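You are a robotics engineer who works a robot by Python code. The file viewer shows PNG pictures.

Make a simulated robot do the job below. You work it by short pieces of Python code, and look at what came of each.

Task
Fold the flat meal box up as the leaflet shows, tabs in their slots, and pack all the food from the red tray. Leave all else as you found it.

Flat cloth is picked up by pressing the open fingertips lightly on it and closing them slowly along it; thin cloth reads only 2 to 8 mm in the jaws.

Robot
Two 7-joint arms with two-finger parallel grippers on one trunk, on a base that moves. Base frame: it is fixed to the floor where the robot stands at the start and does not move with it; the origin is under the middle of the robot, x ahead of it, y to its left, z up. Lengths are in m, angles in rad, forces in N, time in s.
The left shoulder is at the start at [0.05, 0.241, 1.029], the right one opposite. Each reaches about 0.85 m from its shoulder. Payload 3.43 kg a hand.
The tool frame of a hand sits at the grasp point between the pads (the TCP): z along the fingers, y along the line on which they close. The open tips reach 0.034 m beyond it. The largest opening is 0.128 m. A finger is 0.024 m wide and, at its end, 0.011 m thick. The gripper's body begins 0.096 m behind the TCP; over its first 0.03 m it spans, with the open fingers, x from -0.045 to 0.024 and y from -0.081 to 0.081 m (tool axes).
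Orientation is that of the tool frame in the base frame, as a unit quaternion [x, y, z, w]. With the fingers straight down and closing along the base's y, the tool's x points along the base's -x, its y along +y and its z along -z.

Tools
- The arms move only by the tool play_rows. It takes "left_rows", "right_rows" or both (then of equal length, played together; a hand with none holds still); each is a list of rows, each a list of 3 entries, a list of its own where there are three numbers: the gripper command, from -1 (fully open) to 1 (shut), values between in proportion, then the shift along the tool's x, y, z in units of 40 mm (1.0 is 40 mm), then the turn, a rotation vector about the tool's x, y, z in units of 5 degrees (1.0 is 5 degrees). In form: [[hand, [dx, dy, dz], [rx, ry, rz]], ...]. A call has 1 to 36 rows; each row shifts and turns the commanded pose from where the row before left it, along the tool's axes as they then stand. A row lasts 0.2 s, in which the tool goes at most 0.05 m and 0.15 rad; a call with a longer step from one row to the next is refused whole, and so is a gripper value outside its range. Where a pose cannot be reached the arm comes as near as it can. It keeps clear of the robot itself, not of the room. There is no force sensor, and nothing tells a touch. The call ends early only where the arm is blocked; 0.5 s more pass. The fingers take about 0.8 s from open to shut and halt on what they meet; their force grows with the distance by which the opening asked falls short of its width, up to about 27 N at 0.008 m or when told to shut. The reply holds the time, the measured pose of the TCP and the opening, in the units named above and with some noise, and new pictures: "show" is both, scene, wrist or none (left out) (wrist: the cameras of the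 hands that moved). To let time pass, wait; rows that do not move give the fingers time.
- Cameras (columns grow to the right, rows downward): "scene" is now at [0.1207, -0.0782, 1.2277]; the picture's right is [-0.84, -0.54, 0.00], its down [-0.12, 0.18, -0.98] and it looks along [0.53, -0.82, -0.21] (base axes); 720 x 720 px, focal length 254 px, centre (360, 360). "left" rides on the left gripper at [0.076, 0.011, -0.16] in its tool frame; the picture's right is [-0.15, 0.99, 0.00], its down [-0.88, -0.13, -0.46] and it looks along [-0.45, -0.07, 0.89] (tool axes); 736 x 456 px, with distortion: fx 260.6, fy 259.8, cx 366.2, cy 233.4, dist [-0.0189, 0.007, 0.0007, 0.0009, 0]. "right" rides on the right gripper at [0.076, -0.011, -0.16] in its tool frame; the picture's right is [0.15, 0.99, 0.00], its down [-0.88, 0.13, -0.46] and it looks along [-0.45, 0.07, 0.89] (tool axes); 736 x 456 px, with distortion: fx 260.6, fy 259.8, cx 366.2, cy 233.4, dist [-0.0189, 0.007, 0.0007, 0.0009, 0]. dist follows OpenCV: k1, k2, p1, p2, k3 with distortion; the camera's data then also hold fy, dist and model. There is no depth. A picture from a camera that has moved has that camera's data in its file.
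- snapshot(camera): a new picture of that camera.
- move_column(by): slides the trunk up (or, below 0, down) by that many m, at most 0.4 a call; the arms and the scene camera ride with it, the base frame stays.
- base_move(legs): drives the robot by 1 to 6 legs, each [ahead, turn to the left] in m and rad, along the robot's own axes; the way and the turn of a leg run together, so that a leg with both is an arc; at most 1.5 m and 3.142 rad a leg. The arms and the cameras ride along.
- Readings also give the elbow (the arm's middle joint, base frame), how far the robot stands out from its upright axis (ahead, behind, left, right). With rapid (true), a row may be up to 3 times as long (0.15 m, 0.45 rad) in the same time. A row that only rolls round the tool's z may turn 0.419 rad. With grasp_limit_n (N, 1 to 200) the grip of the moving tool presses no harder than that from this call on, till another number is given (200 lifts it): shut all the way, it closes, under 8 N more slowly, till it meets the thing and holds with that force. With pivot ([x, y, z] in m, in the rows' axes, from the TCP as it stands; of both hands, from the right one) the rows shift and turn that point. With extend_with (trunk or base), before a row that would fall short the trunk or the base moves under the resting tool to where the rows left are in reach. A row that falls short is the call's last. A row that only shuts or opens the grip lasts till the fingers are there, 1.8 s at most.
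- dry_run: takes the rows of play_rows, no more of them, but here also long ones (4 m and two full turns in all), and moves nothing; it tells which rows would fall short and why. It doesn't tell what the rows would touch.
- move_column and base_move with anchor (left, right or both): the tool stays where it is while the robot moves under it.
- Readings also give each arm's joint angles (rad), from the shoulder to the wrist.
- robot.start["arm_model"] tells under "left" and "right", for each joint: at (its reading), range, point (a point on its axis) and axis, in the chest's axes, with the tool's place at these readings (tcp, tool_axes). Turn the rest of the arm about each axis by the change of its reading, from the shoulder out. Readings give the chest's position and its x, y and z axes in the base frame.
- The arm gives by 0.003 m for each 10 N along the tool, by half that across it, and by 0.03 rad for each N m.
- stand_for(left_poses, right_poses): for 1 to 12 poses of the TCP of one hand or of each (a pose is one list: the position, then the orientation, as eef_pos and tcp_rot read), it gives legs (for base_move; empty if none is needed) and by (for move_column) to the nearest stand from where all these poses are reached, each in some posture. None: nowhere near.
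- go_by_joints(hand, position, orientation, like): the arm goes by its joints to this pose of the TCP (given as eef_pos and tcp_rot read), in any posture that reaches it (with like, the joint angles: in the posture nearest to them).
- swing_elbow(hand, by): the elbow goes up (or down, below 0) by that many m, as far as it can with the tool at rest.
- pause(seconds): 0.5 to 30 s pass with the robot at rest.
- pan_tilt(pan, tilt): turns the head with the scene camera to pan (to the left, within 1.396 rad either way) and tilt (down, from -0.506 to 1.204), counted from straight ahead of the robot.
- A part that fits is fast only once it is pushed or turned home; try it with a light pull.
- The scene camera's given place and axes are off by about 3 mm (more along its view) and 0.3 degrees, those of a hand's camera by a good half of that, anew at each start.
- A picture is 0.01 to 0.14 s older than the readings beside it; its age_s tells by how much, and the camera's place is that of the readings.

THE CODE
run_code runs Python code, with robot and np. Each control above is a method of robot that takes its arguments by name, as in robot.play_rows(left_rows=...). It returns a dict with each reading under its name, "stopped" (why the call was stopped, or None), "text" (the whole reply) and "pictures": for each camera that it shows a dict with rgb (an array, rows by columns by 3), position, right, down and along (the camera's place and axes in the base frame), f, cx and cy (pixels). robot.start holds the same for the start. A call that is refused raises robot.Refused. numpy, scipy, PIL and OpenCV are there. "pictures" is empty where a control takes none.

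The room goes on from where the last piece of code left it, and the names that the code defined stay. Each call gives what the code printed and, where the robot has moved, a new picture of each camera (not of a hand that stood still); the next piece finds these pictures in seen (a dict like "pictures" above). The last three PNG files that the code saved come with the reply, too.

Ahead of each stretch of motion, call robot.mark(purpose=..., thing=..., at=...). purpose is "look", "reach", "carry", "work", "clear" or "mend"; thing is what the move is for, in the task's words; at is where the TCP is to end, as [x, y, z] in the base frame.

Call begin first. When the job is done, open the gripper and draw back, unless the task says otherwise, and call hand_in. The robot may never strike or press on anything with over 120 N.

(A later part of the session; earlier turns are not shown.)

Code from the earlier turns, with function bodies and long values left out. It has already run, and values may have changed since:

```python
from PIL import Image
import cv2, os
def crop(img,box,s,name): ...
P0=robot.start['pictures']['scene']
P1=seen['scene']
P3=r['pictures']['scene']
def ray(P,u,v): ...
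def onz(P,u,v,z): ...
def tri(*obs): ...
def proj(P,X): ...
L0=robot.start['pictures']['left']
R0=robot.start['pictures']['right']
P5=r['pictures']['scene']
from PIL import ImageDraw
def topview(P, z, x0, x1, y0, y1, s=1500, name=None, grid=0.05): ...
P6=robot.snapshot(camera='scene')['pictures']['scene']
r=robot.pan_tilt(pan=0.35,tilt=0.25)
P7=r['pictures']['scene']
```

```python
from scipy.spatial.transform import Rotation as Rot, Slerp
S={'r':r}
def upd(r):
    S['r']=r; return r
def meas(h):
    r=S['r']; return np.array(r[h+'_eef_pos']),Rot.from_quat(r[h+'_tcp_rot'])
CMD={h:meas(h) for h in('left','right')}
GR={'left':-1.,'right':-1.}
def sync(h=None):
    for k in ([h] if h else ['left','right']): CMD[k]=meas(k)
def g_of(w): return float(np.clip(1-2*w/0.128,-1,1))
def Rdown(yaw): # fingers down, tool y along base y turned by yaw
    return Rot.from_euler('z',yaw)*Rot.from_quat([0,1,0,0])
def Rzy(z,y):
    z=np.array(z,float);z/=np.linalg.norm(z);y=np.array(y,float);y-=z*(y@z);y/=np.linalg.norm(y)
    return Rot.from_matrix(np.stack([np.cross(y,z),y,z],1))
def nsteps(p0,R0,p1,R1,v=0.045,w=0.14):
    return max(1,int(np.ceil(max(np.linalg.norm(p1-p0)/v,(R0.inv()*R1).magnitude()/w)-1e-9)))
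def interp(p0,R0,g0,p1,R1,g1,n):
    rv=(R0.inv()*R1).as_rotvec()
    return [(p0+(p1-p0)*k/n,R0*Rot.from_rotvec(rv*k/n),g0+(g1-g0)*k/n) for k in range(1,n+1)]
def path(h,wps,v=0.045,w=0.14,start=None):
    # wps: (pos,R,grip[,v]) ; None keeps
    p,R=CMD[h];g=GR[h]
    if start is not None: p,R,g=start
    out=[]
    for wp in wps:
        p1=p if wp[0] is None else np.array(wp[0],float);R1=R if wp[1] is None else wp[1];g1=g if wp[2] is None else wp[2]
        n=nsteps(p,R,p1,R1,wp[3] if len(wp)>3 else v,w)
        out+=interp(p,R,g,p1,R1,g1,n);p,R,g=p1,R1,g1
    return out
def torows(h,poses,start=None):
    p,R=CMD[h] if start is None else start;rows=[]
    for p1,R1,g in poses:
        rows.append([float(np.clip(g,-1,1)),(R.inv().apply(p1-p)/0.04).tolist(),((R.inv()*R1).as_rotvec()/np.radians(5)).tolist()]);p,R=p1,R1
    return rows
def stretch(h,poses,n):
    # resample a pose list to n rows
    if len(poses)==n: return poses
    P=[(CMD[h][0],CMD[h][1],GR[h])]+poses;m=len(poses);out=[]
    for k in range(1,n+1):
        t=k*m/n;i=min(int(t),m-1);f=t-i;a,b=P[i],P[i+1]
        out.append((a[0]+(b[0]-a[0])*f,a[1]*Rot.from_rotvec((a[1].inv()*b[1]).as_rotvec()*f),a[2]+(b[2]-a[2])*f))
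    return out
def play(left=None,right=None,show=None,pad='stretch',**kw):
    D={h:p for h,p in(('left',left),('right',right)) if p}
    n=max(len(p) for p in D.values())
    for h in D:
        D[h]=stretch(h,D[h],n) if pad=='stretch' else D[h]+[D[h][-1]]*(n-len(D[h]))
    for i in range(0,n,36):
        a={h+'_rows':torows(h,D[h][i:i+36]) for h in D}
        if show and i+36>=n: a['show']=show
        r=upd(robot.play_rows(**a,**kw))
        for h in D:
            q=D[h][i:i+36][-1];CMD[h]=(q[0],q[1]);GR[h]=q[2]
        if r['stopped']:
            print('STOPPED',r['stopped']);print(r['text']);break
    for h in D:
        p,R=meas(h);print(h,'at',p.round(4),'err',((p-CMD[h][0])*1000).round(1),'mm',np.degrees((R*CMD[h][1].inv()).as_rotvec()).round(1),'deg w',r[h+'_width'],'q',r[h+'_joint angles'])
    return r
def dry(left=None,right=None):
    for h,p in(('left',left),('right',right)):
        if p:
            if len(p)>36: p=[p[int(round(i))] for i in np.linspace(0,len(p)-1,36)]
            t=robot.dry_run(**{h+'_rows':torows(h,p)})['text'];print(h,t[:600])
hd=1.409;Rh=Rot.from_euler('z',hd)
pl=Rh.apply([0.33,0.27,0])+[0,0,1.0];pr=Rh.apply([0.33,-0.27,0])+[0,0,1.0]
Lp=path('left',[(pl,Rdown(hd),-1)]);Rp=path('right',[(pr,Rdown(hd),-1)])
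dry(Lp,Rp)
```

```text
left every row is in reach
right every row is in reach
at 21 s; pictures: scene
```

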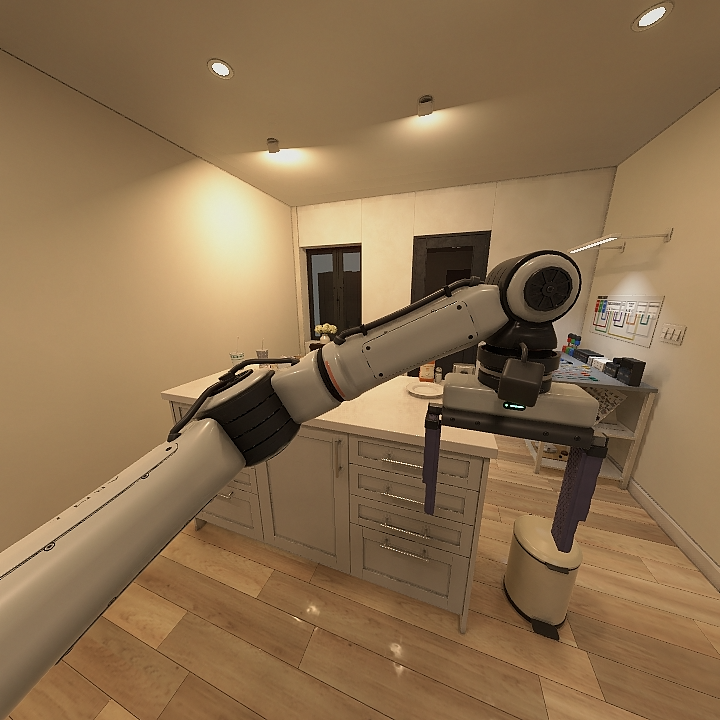

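```python
robot.mark(purpose="look", thing="red tray", at=pl.tolist())
r=play(Lp,Rp,show='scene')
P8=r['pictures']['scene'];print(r['text'])
crop(P8,(200,290,560,430),3.5,'a.png')
```

```text
left at [-0.2142  0.3704  0.9985] err [-0.9  1.2 -1.5] mm [-0.1 -0.2 -0.1] deg w 0.1282 q [1.628, 1.234, -1.576, 2.311, 1.62, -1.592, 1.077]
right at [0.3176 0.2781 0.9992] err [-2.  -4.1 -0.8] mm [ 0.1 -0.1 -0.1] deg w 0.128 q [-0.534, 2.26, 0.415, 2.328, 1.88, -1.026, 0.997]
t: 23.4
left_eef_pos: [-0.2142, 0.3704, 0.9985]
left_tcp_rot: [-0.647, 0.763, -0.002, 0.001]
left_width: 0.1282
left_joint angles: [1.628, 1.234, -1.576, 2.311, 1.62, -1.592, 1.077]
left_elbow: [-0.4939, 0.2568, 1.226]
right_eef_pos: [0.3176, 0.2781, 0.9992]
right_tcp_rot: [-0.647, 0.763, 0.0, 0.001]
right_width: 0.128
right_joint angles: [-0.534, 2.26, 0.415, 2.328, 1.88, -1.026, 0.997]
right_elbow: [0.4964, 0.0874, 1.3859]
left joints allow a turn about the tool's z of: [4.014, -1.92]
right joints allow a turn about the tool's z of: [2.094, -4.014]
trunk travel left (down, up): [-0.39, 0.011]
robot x, y, heading: [0.0001, -0.0032, 1.409]
stands out: [0.377, 0.28, 0.587, 0.548]
chest position: [-0.001, 0.0001, 1.2215]
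chest axes: [[0.1638, 0.9865, 0.0001], [-0.9865, 0.1638, 0.0], [0.0, -0.0001, 1.0]]
head pan, tilt: [0.351, 0.25]
at 23 s; pictures: scene, right, left, a.png
```

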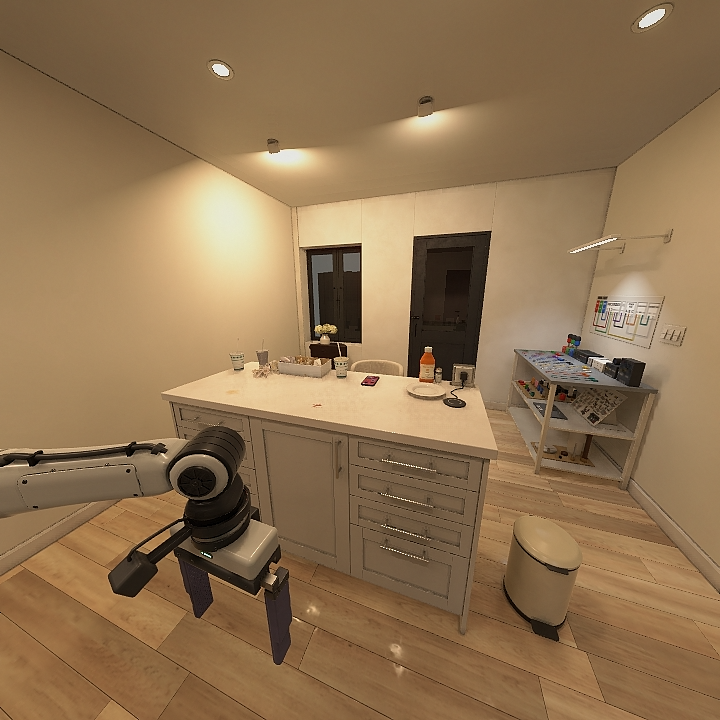

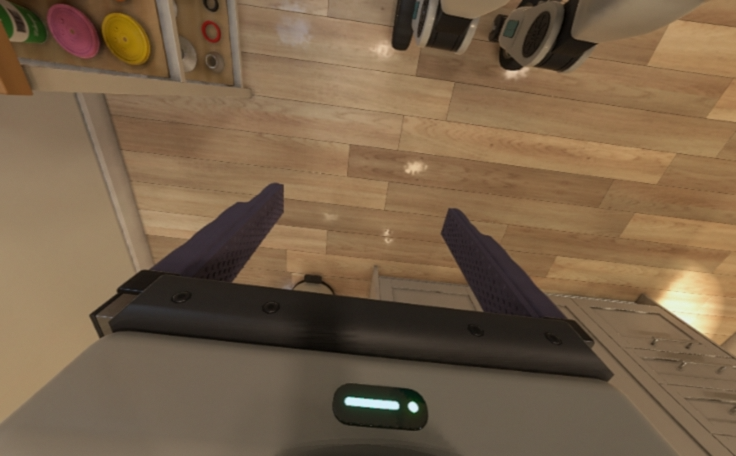

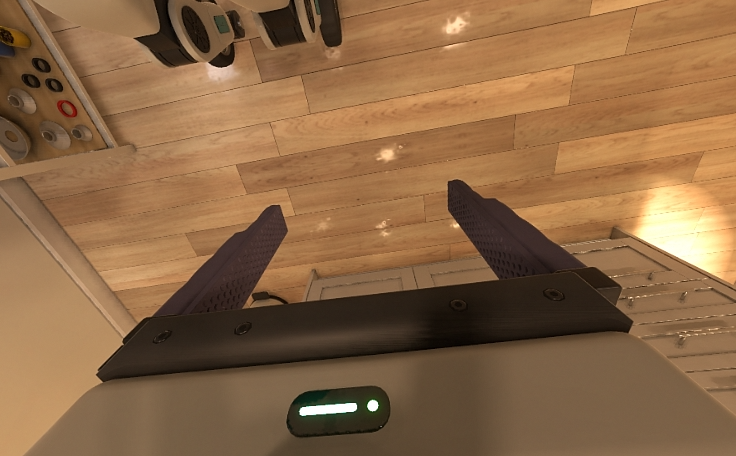

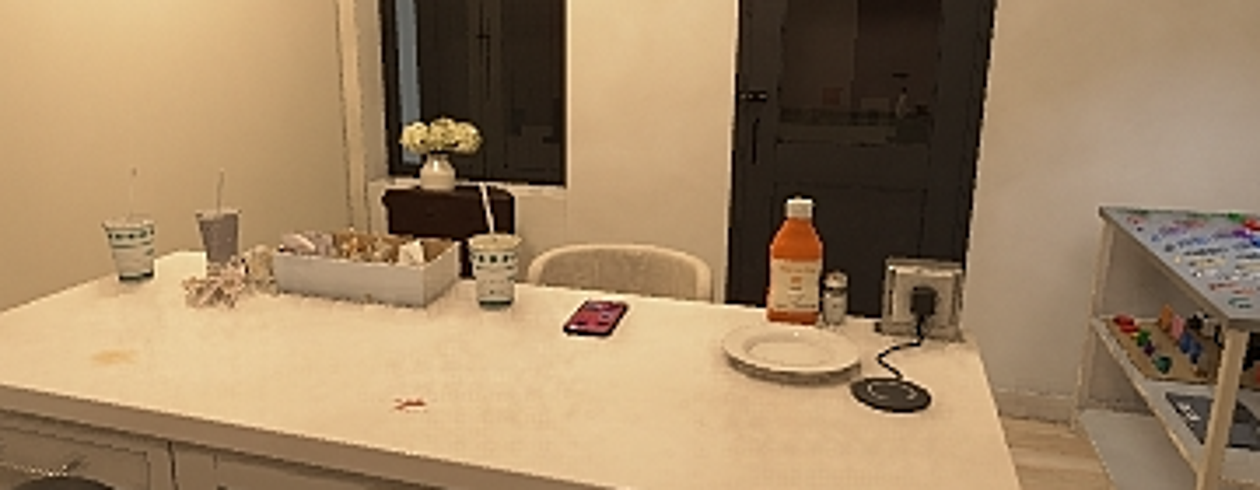

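```python
robot.mark(purpose="reach", thing="flat meal box", at=[0.15,-0.4,1.0])
r=upd(robot.base_move(legs=[[0,-2.15]]))
P9=r['pictures']['scene'];print(r['text']);sync()
Image.fromarray(P9['rgb']).save('a.png')
r=upd(robot.pan_tilt(pan=-0.6,tilt=0.5))
P10=r['pictures']['scene']
```

```text
t: 28.6
left_eef_pos: [0.4283, 0.0021, 0.9996]
left_tcp_rot: [0.332, 0.943, -0.001, 0.0]
left_width: 0.1282
left_joint angles: [1.628, 1.229, -1.576, 2.309, 1.62, -1.595, 1.082]
left_elbow: [0.4661, 0.2996, 1.2275]
right_eef_pos: [0.0853, -0.4143, 1.0]
right_tcp_rot: [0.333, 0.943, -0.001, 0.0]
right_width: 0.128
right_joint angles: [-0.532, 2.255, 0.414, 2.328, 1.881, -1.028, 0.991]
right_elbow: [-0.1721, -0.4758, 1.384]
trunk travel left (down, up): [-0.391, 0.01]
robot x, y, heading: [0.0025, 0.0015, -0.679]
stands out: [0.377, 0.28, 0.586, 0.549]
chest position: [-0.001, 0.0001, 1.2215]
chest axes: [[0.7776, -0.6288, 0.0], [0.6288, 0.7776, 0.0001], [-0.0001, -0.0001, 1.0]]
head pan, tilt: [0.351, 0.25]
at 30 s; pictures: scene, right, left, a.png
```

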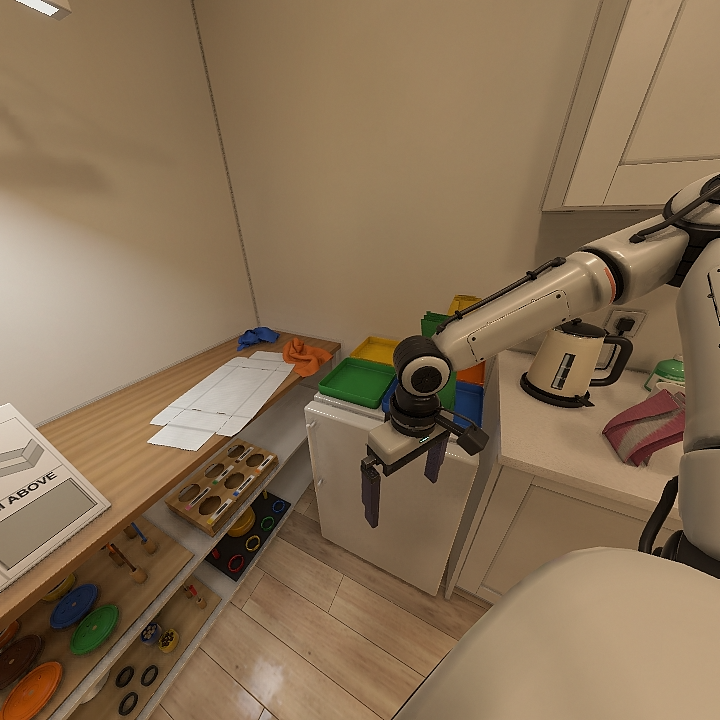

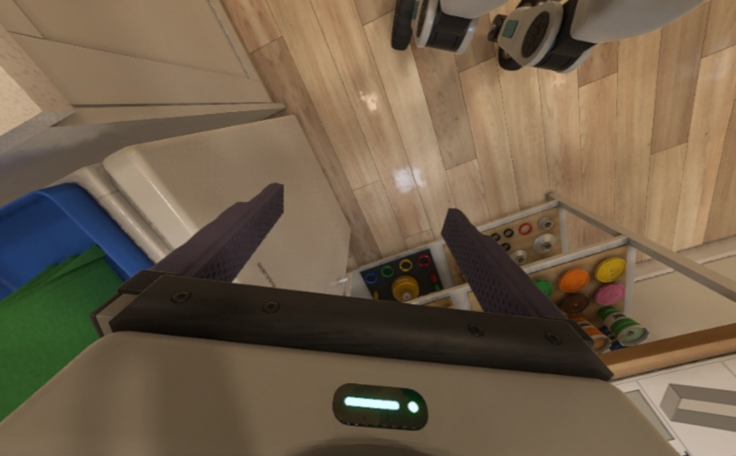

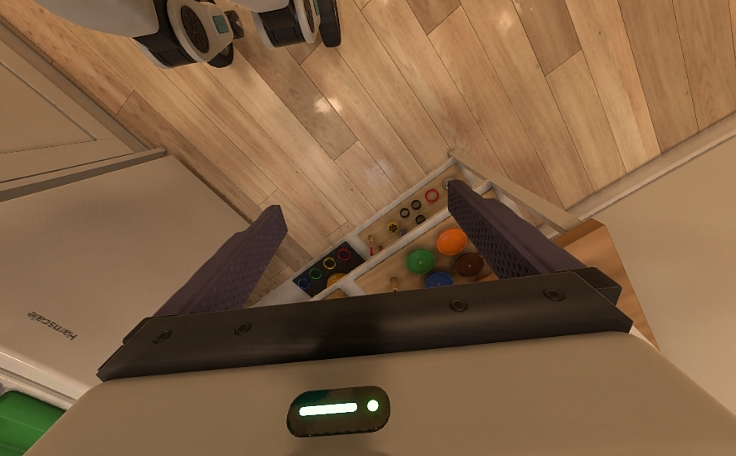

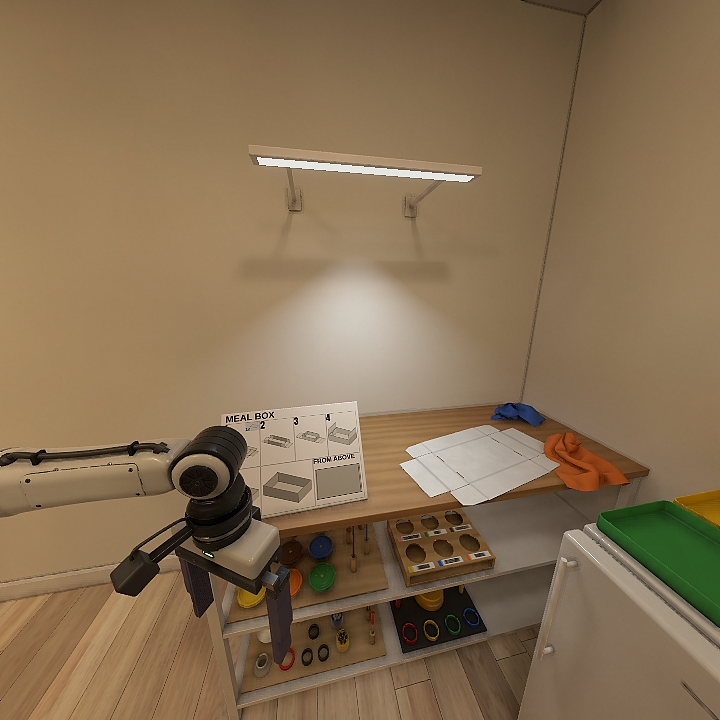

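```python
robot.mark(purpose="look", thing="red tray", at=[0.085,-0.414,1.0])
crop(P9,(205,390,385,530),6,'a.png')
r=upd(robot.pan_tilt(pan=-1.39,tilt=0.4))
P11=r['pictures']['scene']
```

```text
at 32 s; pictures: scene, a.png
```

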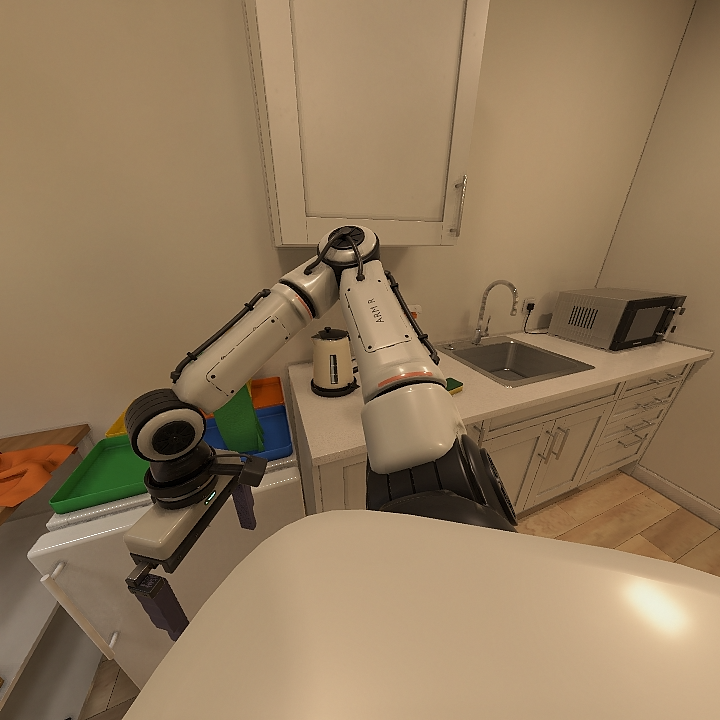

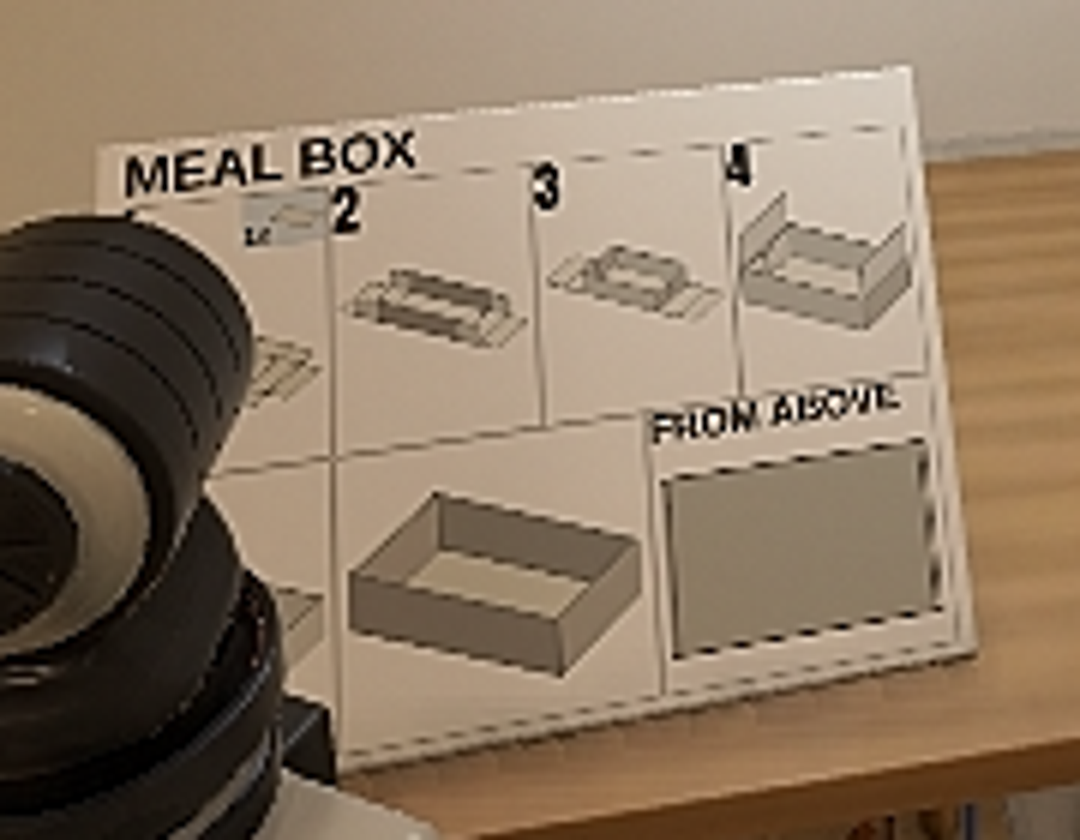

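```python
TH=-0.115
def room(p): return Rot.from_euler('z',-TH).apply(np.array(p,float)).round(4)
def base(p): return Rot.from_euler('z',TH).apply(np.array(p,float))
def T(n,*o):
    x,e=tri(*o);print(n,x,'room',room(x),e);return x
T('leaf TR',(P9,357,401),(P5,489,316),(P1,335,303),(P0,157,370))
T('leaf TL',(P9,221,414),(P5,355,315),(P6,356,367))
T('leaf BR',(P9,368,498),(P5,491,414),(P1,353,399),(P0,193,483))
T('shelf FL',(P5,326,414),(P6,330,464),(P1,156,448))
T('shelf FR',(P9,650,470),(P1,607,363),(P0,420,387),(P10,341,343))
T('fridge top corner',(P9,567,532),(P1,545,405),(P0,384,431),(P10,306,407))
T('handle top',(P9,563,560),(P1,541,424),(P0,385,448))
T('green tray',(P9,598,514),(P1,571,388),(P0,400,408))
T('box corner',(P9,400,464),(P1,383,373),(P0,233,439),(P3,81,443),(P5,527,397),(P6,516,442),(P10,148,442))
Rr=seen['right'] if 'right' in seen else None
print(seen.keys())
print(onz(L0,305,25,0.3),onz(L0,415,12,0.3),onz(R0,515,70,0.3),onz(R0,612,90,0.3))
print(tri((L0,307,34),(R0,615,92)))
```

```text
leaf TR [ 0.9107 -0.3238  1.0652] room [ 0.9418 -0.2172  1.0652] [0.0012, 0.0041, 0.0044, 0.0046]
leaf TL [0.9558 0.0999 1.063 ] room [0.938  0.2089 1.063 ] [0.0005, 0.0014, 0.0009]
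leaf BR [ 0.7653 -0.3121  0.7989] room [ 0.7961 -0.2222  0.7989] [0.001, 0.004, 0.0011, 0.0021]
shelf FL [0.7614 0.1806 0.8012] room [0.7356 0.2668 0.8012] [0.0027, 0.0019, 0.0016]
shelf FR [ 0.553  -1.3252  0.8039] room [ 0.7014 -1.253   0.8039] [0.0021, 0.0055, 0.003, 0.0031]
fridge top corner [ 0.4578 -0.7359  0.8363] room [ 0.5392 -0.6785  0.8363] [0.0027, 0.0003, 0.0017, 0.0018]
handle top [ 0.4196 -0.6647  0.8246] room [ 0.4931 -0.6122  0.8246] [0.0017, 0.0026, 0.0043]
green tray [ 0.4424 -0.8103  0.8838] room [ 0.5325 -0.7542  0.8838] [0.0024, 0.0074, 0.0094]
box corner [ 0.8803 -0.487   0.7975] room [ 0.9304 -0.3828  0.7975] [0.0018, 0.0013, 0.0007, 0.0018, 0.0022, 0.0037, 0.0068]
dict_keys(['scene', 'right', 'left'])
[ 0.16174657 -0.15380489  0.3       ] [0.17745724 0.13295885 0.3       ] [ 0.17301819 -0.07449416  0.3       ] [0.17753022 0.20980955 0.3       ]
(array([ 0.2503, -0.0945,  0.6757]), [0.0113, 0.0113])
at 32 s; pictures: none, as the robot has not moved
```

```python
from scipy.optimize import least_squares
def sim_legs(p,legs):
    x,y,h=p
    for d,t in legs:
        c=d*np.sinc(t/2/np.pi); x+=c*np.cos(h+t/2);y+=c*np.sin(h+t/2);h+=t
    return np.array([x,y,h])
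def two_arcs(tgt):
    p=S['r']['robot x, y, heading']
    f=lambda a:np.r_[(sim_legs(p,a.reshape(2,2))-tgt)*10,(a[0]-a[2])*0.1]
    a=least_squares(f,[0.2,0,0.2,0]).x.reshape(2,2);return a.round(4).tolist()
t=base([0.41,-0.33,0]);legs=two_arcs([t[0],t[1],TH-0.3]);print(legs)
robot.mark(purpose="reach", thing="flat meal box", at=[0.78,-0.3,1.13])
p,R=CMD['left']
play(left=path('left',[(p+[0,0,0.135],None,None)]))
upd(robot.pan_tilt(pan=0.0,tilt=0.8))
r=upd(robot.base_move(legs=legs));sync();print(r['text'])
P12=r['pictures']['scene']
```

```text
[[0.2664, -0.3725], [0.2664, 0.6345]]
left at [0.4312 0.0038 1.1348] err [2.9 1.7 0.2] mm [-0.  -0.1  0. ] deg w 0.1282 q [1.916, 1.147, -1.4, 2.157, 1.974, -1.887, 1.087]
t: 38.4
left_eef_pos: [0.7836, -0.2775, 1.1344]
left_tcp_rot: [0.217, 0.976, 0.0, 0.0]
left_width: 0.1282
left_joint angles: [1.915, 1.148, -1.398, 2.157, 1.974, -1.887, 1.087]
left_elbow: [0.7511, 0.0031, 1.2691]
right_eef_pos: [0.548, -0.7671, 0.9995]
right_tcp_rot: [0.217, 0.976, 0.0, 0.0]
right_width: 0.128
right_joint angles: [-0.524, 2.253, 0.417, 2.327, 1.89, -1.037, 0.986]
right_elbow: [0.3157, -0.8883, 1.3793]
trunk travel left (down, up): [-0.389, 0.012]
robot x, y, heading: [0.3664, -0.3804, -0.437]
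stands out: [0.379, 0.28, 0.579, 0.55]
chest position: [0.3652, -0.3831, 1.2166]
chest axes: [[0.9057, -0.4239, 0.0009], [0.4239, 0.9057, 0.0003], [-0.0009, 0.0001, 1.0]]
head pan, tilt: [-0.002, 0.799]
at 38 s; pictures: scene, right, left
```

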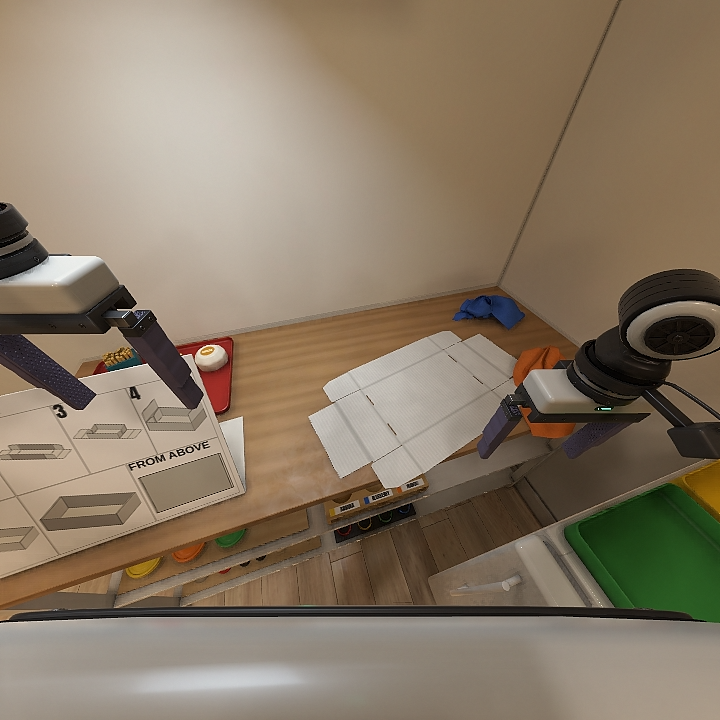

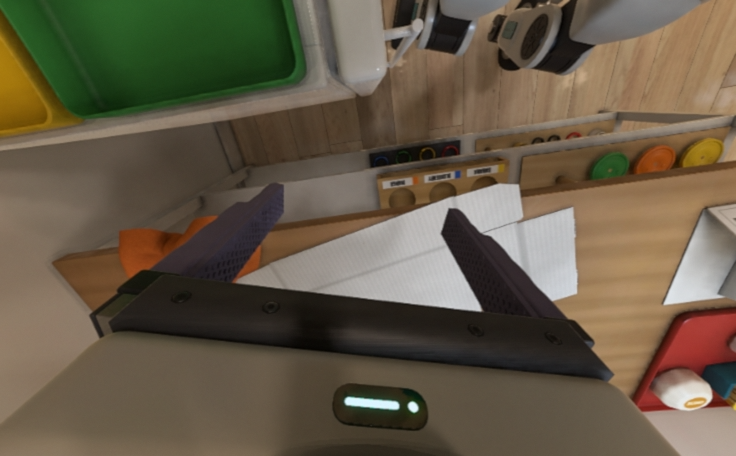

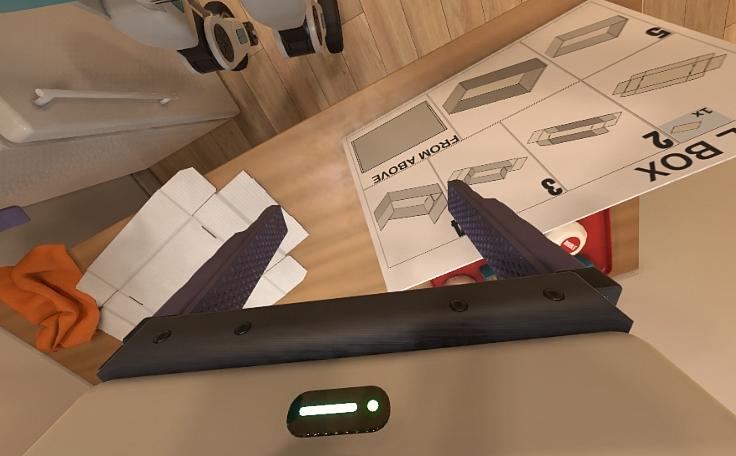

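```python
L1=seen['left'];R1=seen['right'];P12=seen['scene']
crop(P12,(295,315,535,505),5,'a.png')
crop(L1,(60,155,320,355),4.6,'b.png')
crop(R1,(220,170,600,330),3.3,'c.png')
```

```text
at 38 s; pictures: a.png, b.png, c.png
```

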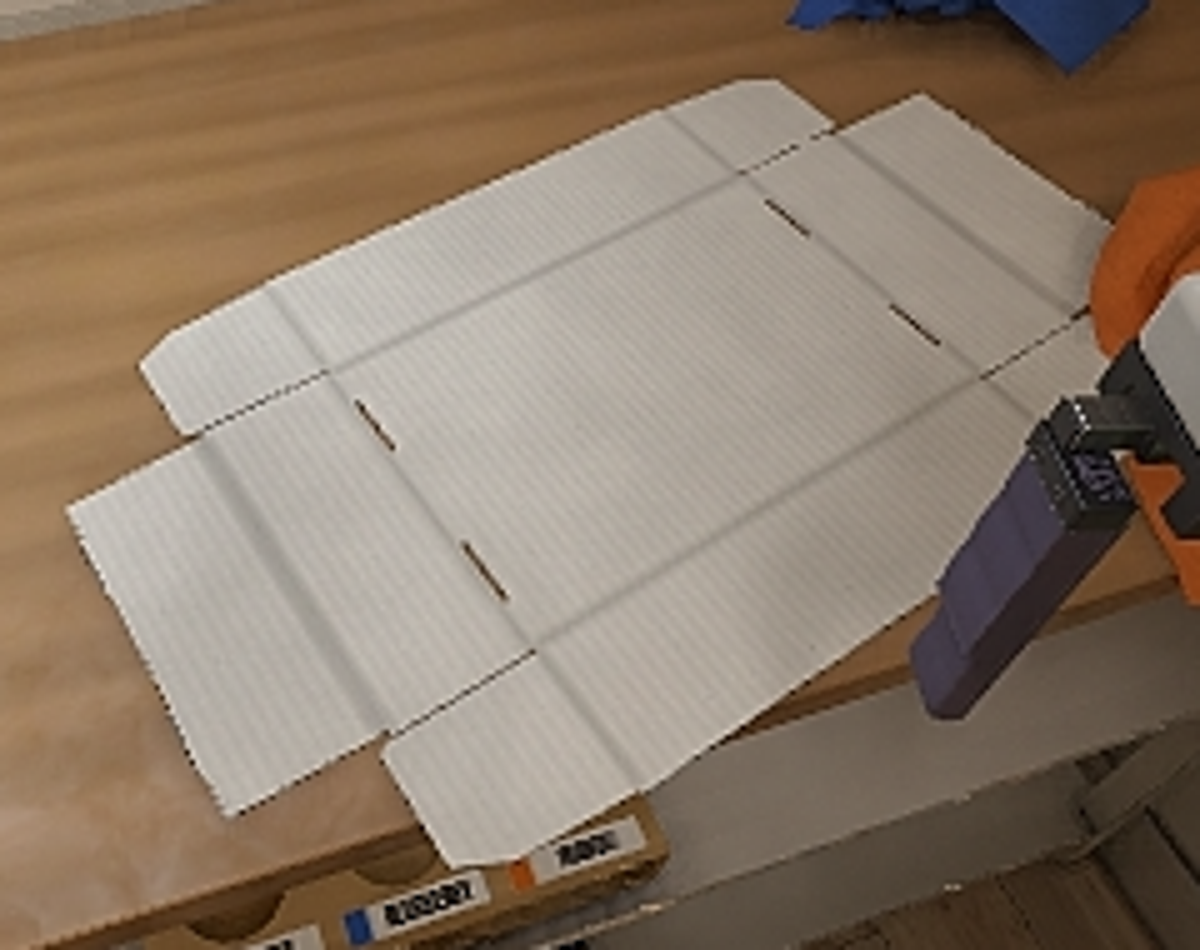

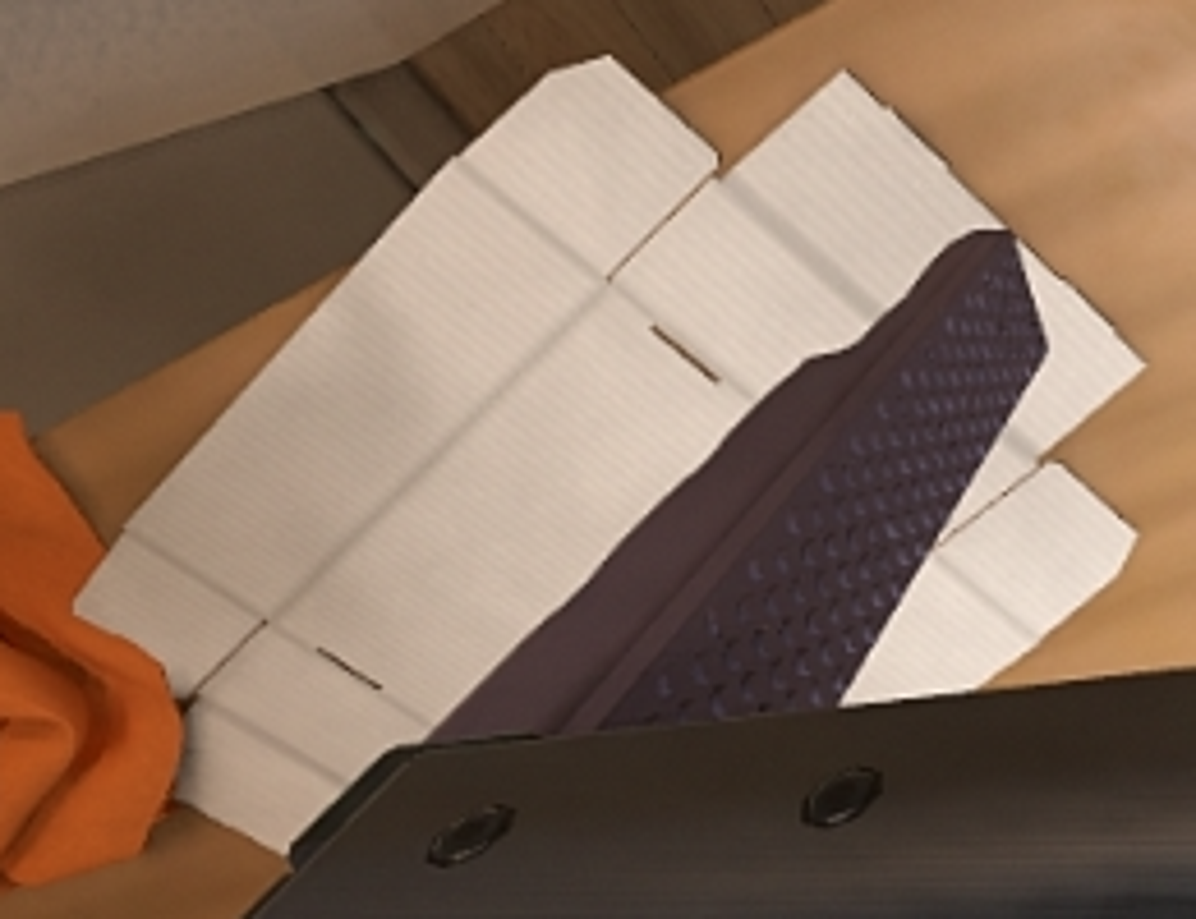

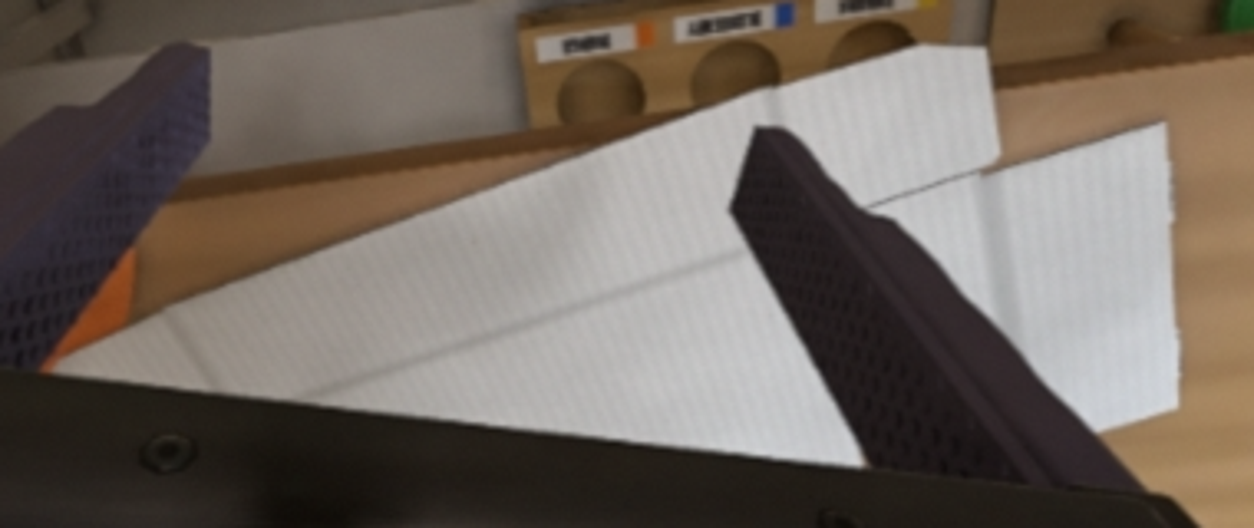

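```python
a=lambda u,v:(P12,295+u/5,315+v/5)
b=lambda u,v:(L1,60+u/4.6,155+v/4.6)
c=lambda u,v:(R1,220+u/3.3,170+v/3.3)
pts={}
pts['flNL']=T('floor near-left',a(537,650),b(608,281))
pts['flNR']=T('floor near-right',a(980,379),b(267,621))
pts['slot1a']=T('slot',a(506,600),b(652,326));pts['slot1b']=T('slot',a(464,543),b(719,381))
pts['slot3a']=T('slot',a(939,345),b(318,649));pts['slot3b']=T('slot',a(891,304),b(382,689))
pts['inNL']=T('inner near-left',a(231,816),b(845,70),c(1166,122))
pts['inFL']=T('inner far-left',a(66,511),b(1146,365),c(1177,408))
pts['wNL']=T('wall near-left',a(645,792),b(457,156),c(775,87))
pts['earNL']=T('ear NL',a(452,865),b(609,55),c(987,47))
pts['earFL']=T('ear FL',a(139,367),b(1137,535))
pts['wNR']=T('wall NR',b(125,528),c(166,309))
pts['wFL']=T('wall FL',a(267,284),b(1040,640))
z=0.80
for n,(u,v) in dict(flFL=(329,372),flFR=(740,174),wFR=(665,108),inFR=(920,93),earFR=(778,81),earFRb=(832,127),topL1=(203,440),topL2=(380,732)).items():
    print(n,room(onz(*a(u,v),z)))
def toproom(P,z,u0,u1,v0,v1,s=1500,name=None,grid=0.05):
    Q=dict(P)
    for k in('position','right','down','along'): Q[k]=Rot.from_euler('z',-TH).apply(np.array(P[k],float))
    return topview(Q,z,u0,u1,v0,v1,s,name,grid)
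toproom(P12,0.80,0.62,1.36,-1.3,0.1,900,'a.png');toproom(L1,0.80,0.62,1.36,-1.3,0.1,900,'b.png')
```

```text
floor near-left [ 0.6998 -0.6482  0.8081] room [ 0.7696 -0.5636  0.8081] [0.0029, 0.0029]
floor near-right [ 0.7281 -0.9445  0.8142] room [ 0.8317 -0.8547  0.8142] [0.0023, 0.0023]
slot [ 0.7259 -0.6468  0.8113] room [ 0.7953 -0.5592  0.8113] [0.0031, 0.0031]
slot [ 0.7621 -0.645   0.8086] room [ 0.8311 -0.5533  0.8086] [0.0028, 0.0028]
slot [ 0.7545 -0.9407  0.814 ] room [ 0.8575 -0.8479  0.814 ] [0.0034, 0.0034]
slot [ 0.7903 -0.9403  0.8113] room [ 0.893  -0.8434  0.8113] [0.0032, 0.0032]
inner near-left [ 0.6922 -0.4931  0.8051] room [ 0.7442 -0.4104  0.8051] [0.0034, 0.0038, 0.0005]
inner far-left [ 0.8668 -0.4759  0.8037] room [ 0.9157 -0.3733  0.8037] [0.0014, 0.0027, 0.0016]
wall near-left [ 0.626  -0.6577  0.8056] room [ 0.6973 -0.5815  0.8056] [0.0029, 0.0035, 0.0008]
ear NL [ 0.6344 -0.5686  0.8059] room [ 0.6955 -0.492   0.8059] [0.0039, 0.004, 0.0009]
ear FL [ 0.9361 -0.5383  0.8063] room [ 0.9917 -0.4273  0.8063] [0.0014, 0.0014]
wall NR [ 0.6534 -0.9604  0.8067] room [ 0.7593 -0.8791  0.8067] [0.0018, 0.0018]
wall FL [ 0.9625 -0.6265  0.8041] room [ 1.028  -0.5119  0.8041] [0.0028, 0.0028]
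flFL [ 0.9611 -0.5281  0.8   ]
flFR [ 1.0285 -0.8312  0.8   ]
wFR [ 1.102  -0.8177  0.8   ]
inFR [ 1.06   -0.9925  0.8   ]
earFR [ 1.1025 -0.9067  0.8   ]
earFRb [ 1.0489 -0.9142  0.8   ]
topL1 [ 0.9395 -0.4499  0.8   ]
topL2 [ 0.7627 -0.485   0.8   ]
at 38 s; pictures: a.png, b.png
```

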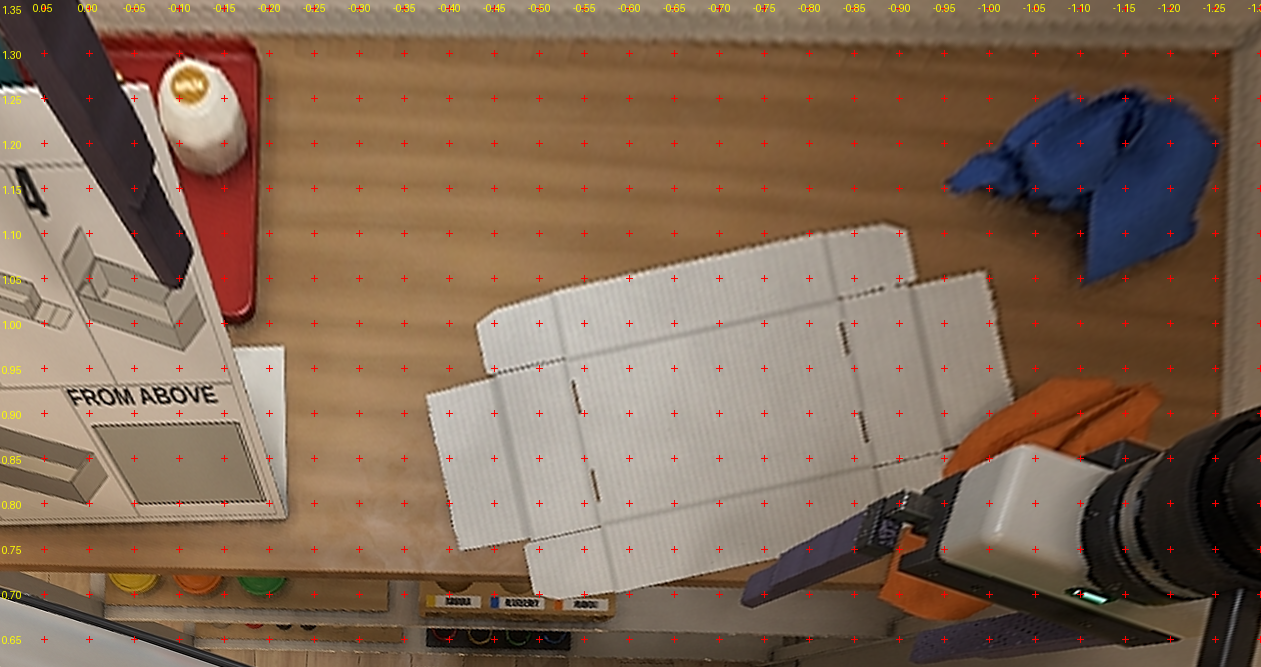

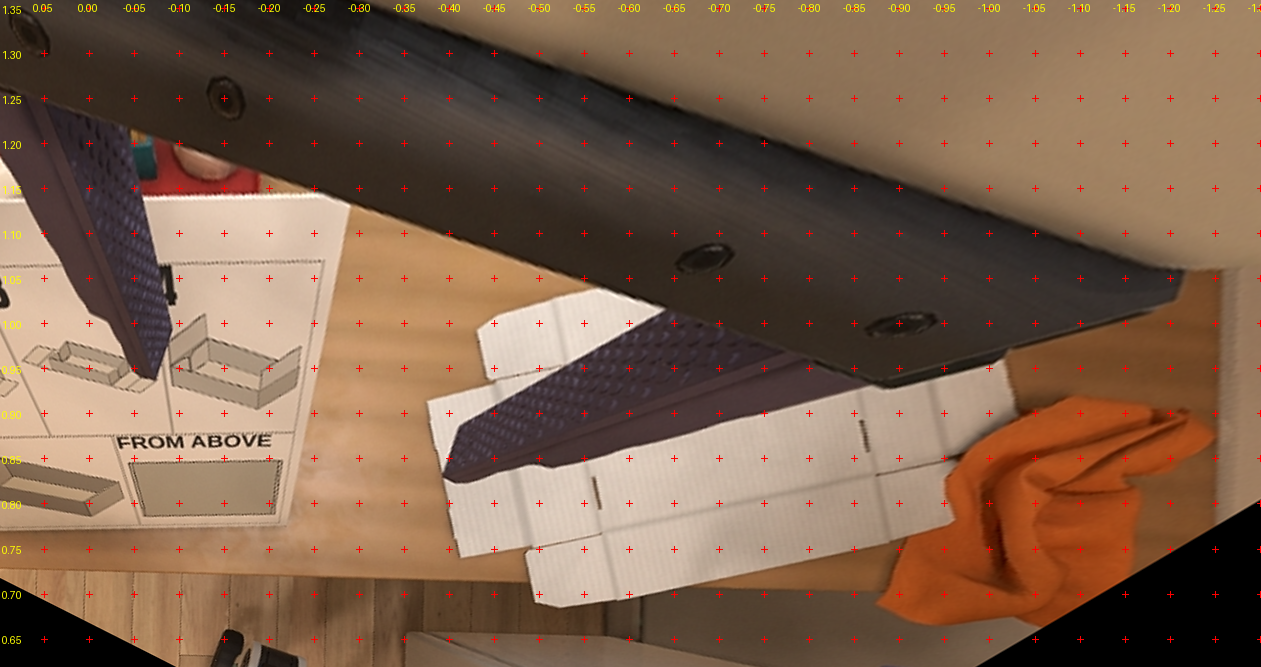

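```python
crop(P8,(165,540,315,680),6,'a.png')
crop(P12,(0,290,230,430),5,'b.png')
im=Image.fromarray(L1['rgb']).crop((335,0,736,300)).rotate(180).resize((1203,900),Image.BICUBIC);im.save('c.png')
```

```text
at 38 s; pictures: a.png, b.png, c.png
```

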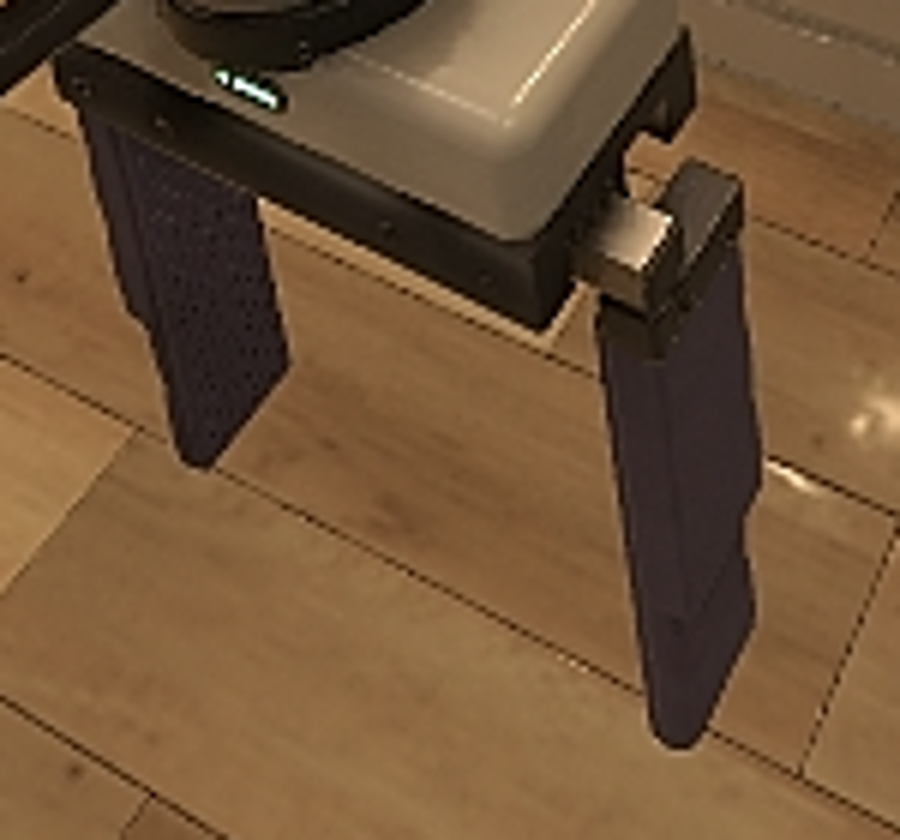

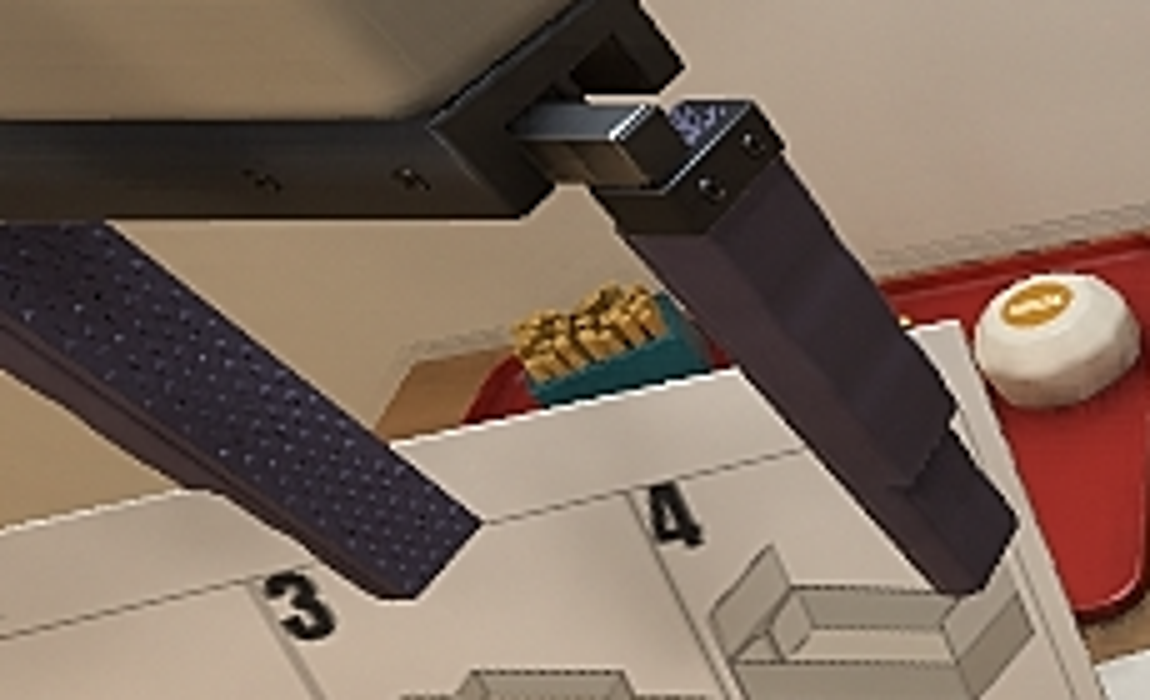

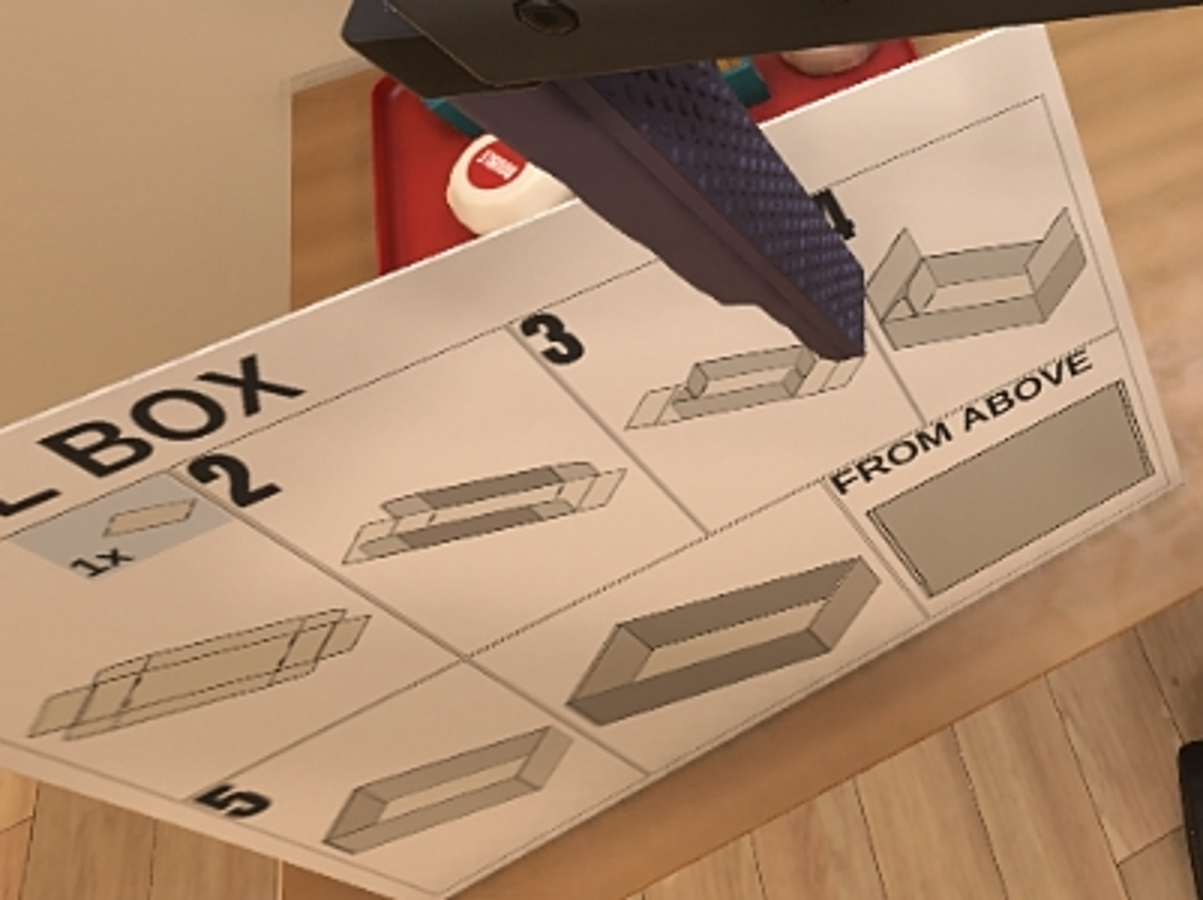

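```python
BOX=dict(u=0.897,v=-0.697,a=np.radians(12.5),z=0.803,L=0.31,W=0.187,H=0.075,E=0.085,S=0.008,Hi=0.073,We=0.18)
def Rb(B=None):
    B=B or BOX; return Rot.from_euler('z',TH+B['a']-np.pi/2)
def bx(p,B=None):
    B=B or BOX; return base([B['u'],B['v'],B['z']])+Rb(B).apply(np.array(p,float))
def xb(p,B=None):
    B=B or BOX; return Rb(B).inv().apply(np.array(p,float)-base([B['u'],B['v'],B['z']])).round(4)
ANG=dict(F=0,N=0,FL=0,FR=0,NL=0,NR=0,L=0,R=0,Li=0,Ri=0)
def panels(B=None,A=None):
    B=B or BOX;A=A or ANG;L,W,H,E=B['L']/2,B['W']/2,B['H'],B['E'];out={}
    out['floor']=np.array([[-L,-W,0],[L,-W,0],[L,W,0],[-L,W,0]])
    for k,s in(('F',1),('N',-1)):
        t=np.radians(A[k]);d=np.array([0,s*np.cos(t),np.sin(t)]);n=np.array([0,-s*np.sin(t),np.cos(t)])
        o=np.array([0,s*W,0]);X=np.array([1.,0,0])
        out[k]=np.array([o-L*X,o+L*X,o+L*X+H*d,o-L*X+H*d])
        for e,q in(('L',-1),('R',1)):
            f=np.radians(A[k+e]);x=q*X*np.cos(f)+n*np.sin(f);c=o+q*L*X
            out[k+e]=np.array([c,c+E*x+0.002*d,c+E*x+(H-0.018)*d,c+(E-0.02)*x+(H-0.004)*d,c+(H-0.002)*d])
    for e,q in(('L',-1),('R',1)):
        t=np.radians(A[e]);ti=np.radians(A[e+'i']);Y=np.array([0,B['We']/2,0]);o=np.array([q*L,0,0])
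        dd=lambda t:np.array([q*np.cos(t),0,np.sin(t)])
        p1=o+H*dd(t);p2=p1+B['S']*dd(t+ti/2);p3=p2+B['Hi']*dd(t+ti)
        out[e]=np.array([o-Y,o+Y,p1+Y,p1-Y]);out[e+'i']=np.array([p2-Y,p2+Y,p3+Y,p3-Y])
    return out
def overlay(P,name,s=4,B=None,A=None,box=None,extra=None,draw=True):
    pn=panels(B,A);allp=np.vstack([proj(P,bx(v,B)) for v in pn.values()]);h,w=P['rgb'].shape[:2]
    if box is None: box=(int(max(0,allp[:,0].min()-20)),int(max(0,allp[:,1].min()-20)),int(min(w,allp[:,0].max()+20)),int(min(h,allp[:,1].max()+20)))
    s=min(s,1300/(box[2]-box[0]),1000/(box[3]-box[1]))
    im=Image.fromarray(P['rgb']).crop(box);im=im.resize((int(im.width*s),int(im.height*s)),Image.BICUBIC);d=ImageDraw.Draw(im)
    if draw:
      for k,v in pn.items():
        v=np.vstack([v,v[:1]]);vv=np.vstack([np.linspace(v[i],v[i+1],8) for i in range(len(v)-1)])
        uv=(proj(P,bx(vv,B))-box[:2])*s;d.line([tuple(x) for x in uv],fill=(255,0,0),width=1)
    for x in (extra if extra is not None else []):
        u,v=(proj(P,x)[0]-box[:2])*s;d.ellipse([u-3,v-3,u+3,v+3],outline=(0,255,0))
    im.save(name);print(name,'box',box,'scale',round(s,3))
    return lambda u,v:(P,box[0]+u/s,box[1]+v/s)
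overlay(P12,'a.png');overlay(L1,'b.png')
def Rbox(z,y): return Rb()*Rzy(z,y)
def tip(p,R): return bx(p)-R.apply([0,0,0.034])
t=np.radians(20)
Rhold=Rbox([0,np.sin(t),-np.cos(t)],[-1,0,0])
Rp=path('right',[(tip([0,-0.055,0.06],Rhold),Rhold,-1),(tip([0,-0.055,0.012],Rhold),None,None,0.03)])
print(Rhold.as_matrix().round(2),Rp[-1][0],len(Rp))
dry(right=Rp)
```

```text
a.png box (288, 311, 549, 509) scale 4
b.png box (58, 150, 329, 379) scale 4
[[-0.93 -0.1   0.34]
 [-0.1   0.99  0.04]
 [-0.34  0.   -0.94]] [ 0.74482225 -0.80218558  0.84694955] 8
right right hand would fall short: row 8 (row 8: joint 1, 2 at its end (1 is at the shoulder); short by 0.021 m and 0.0 rad; another posture of the arm reaches the last pose; with extend_with the robot looks for a place from which the rows are in reach)
at 38 s; pictures: scene, a.png, b.png
```

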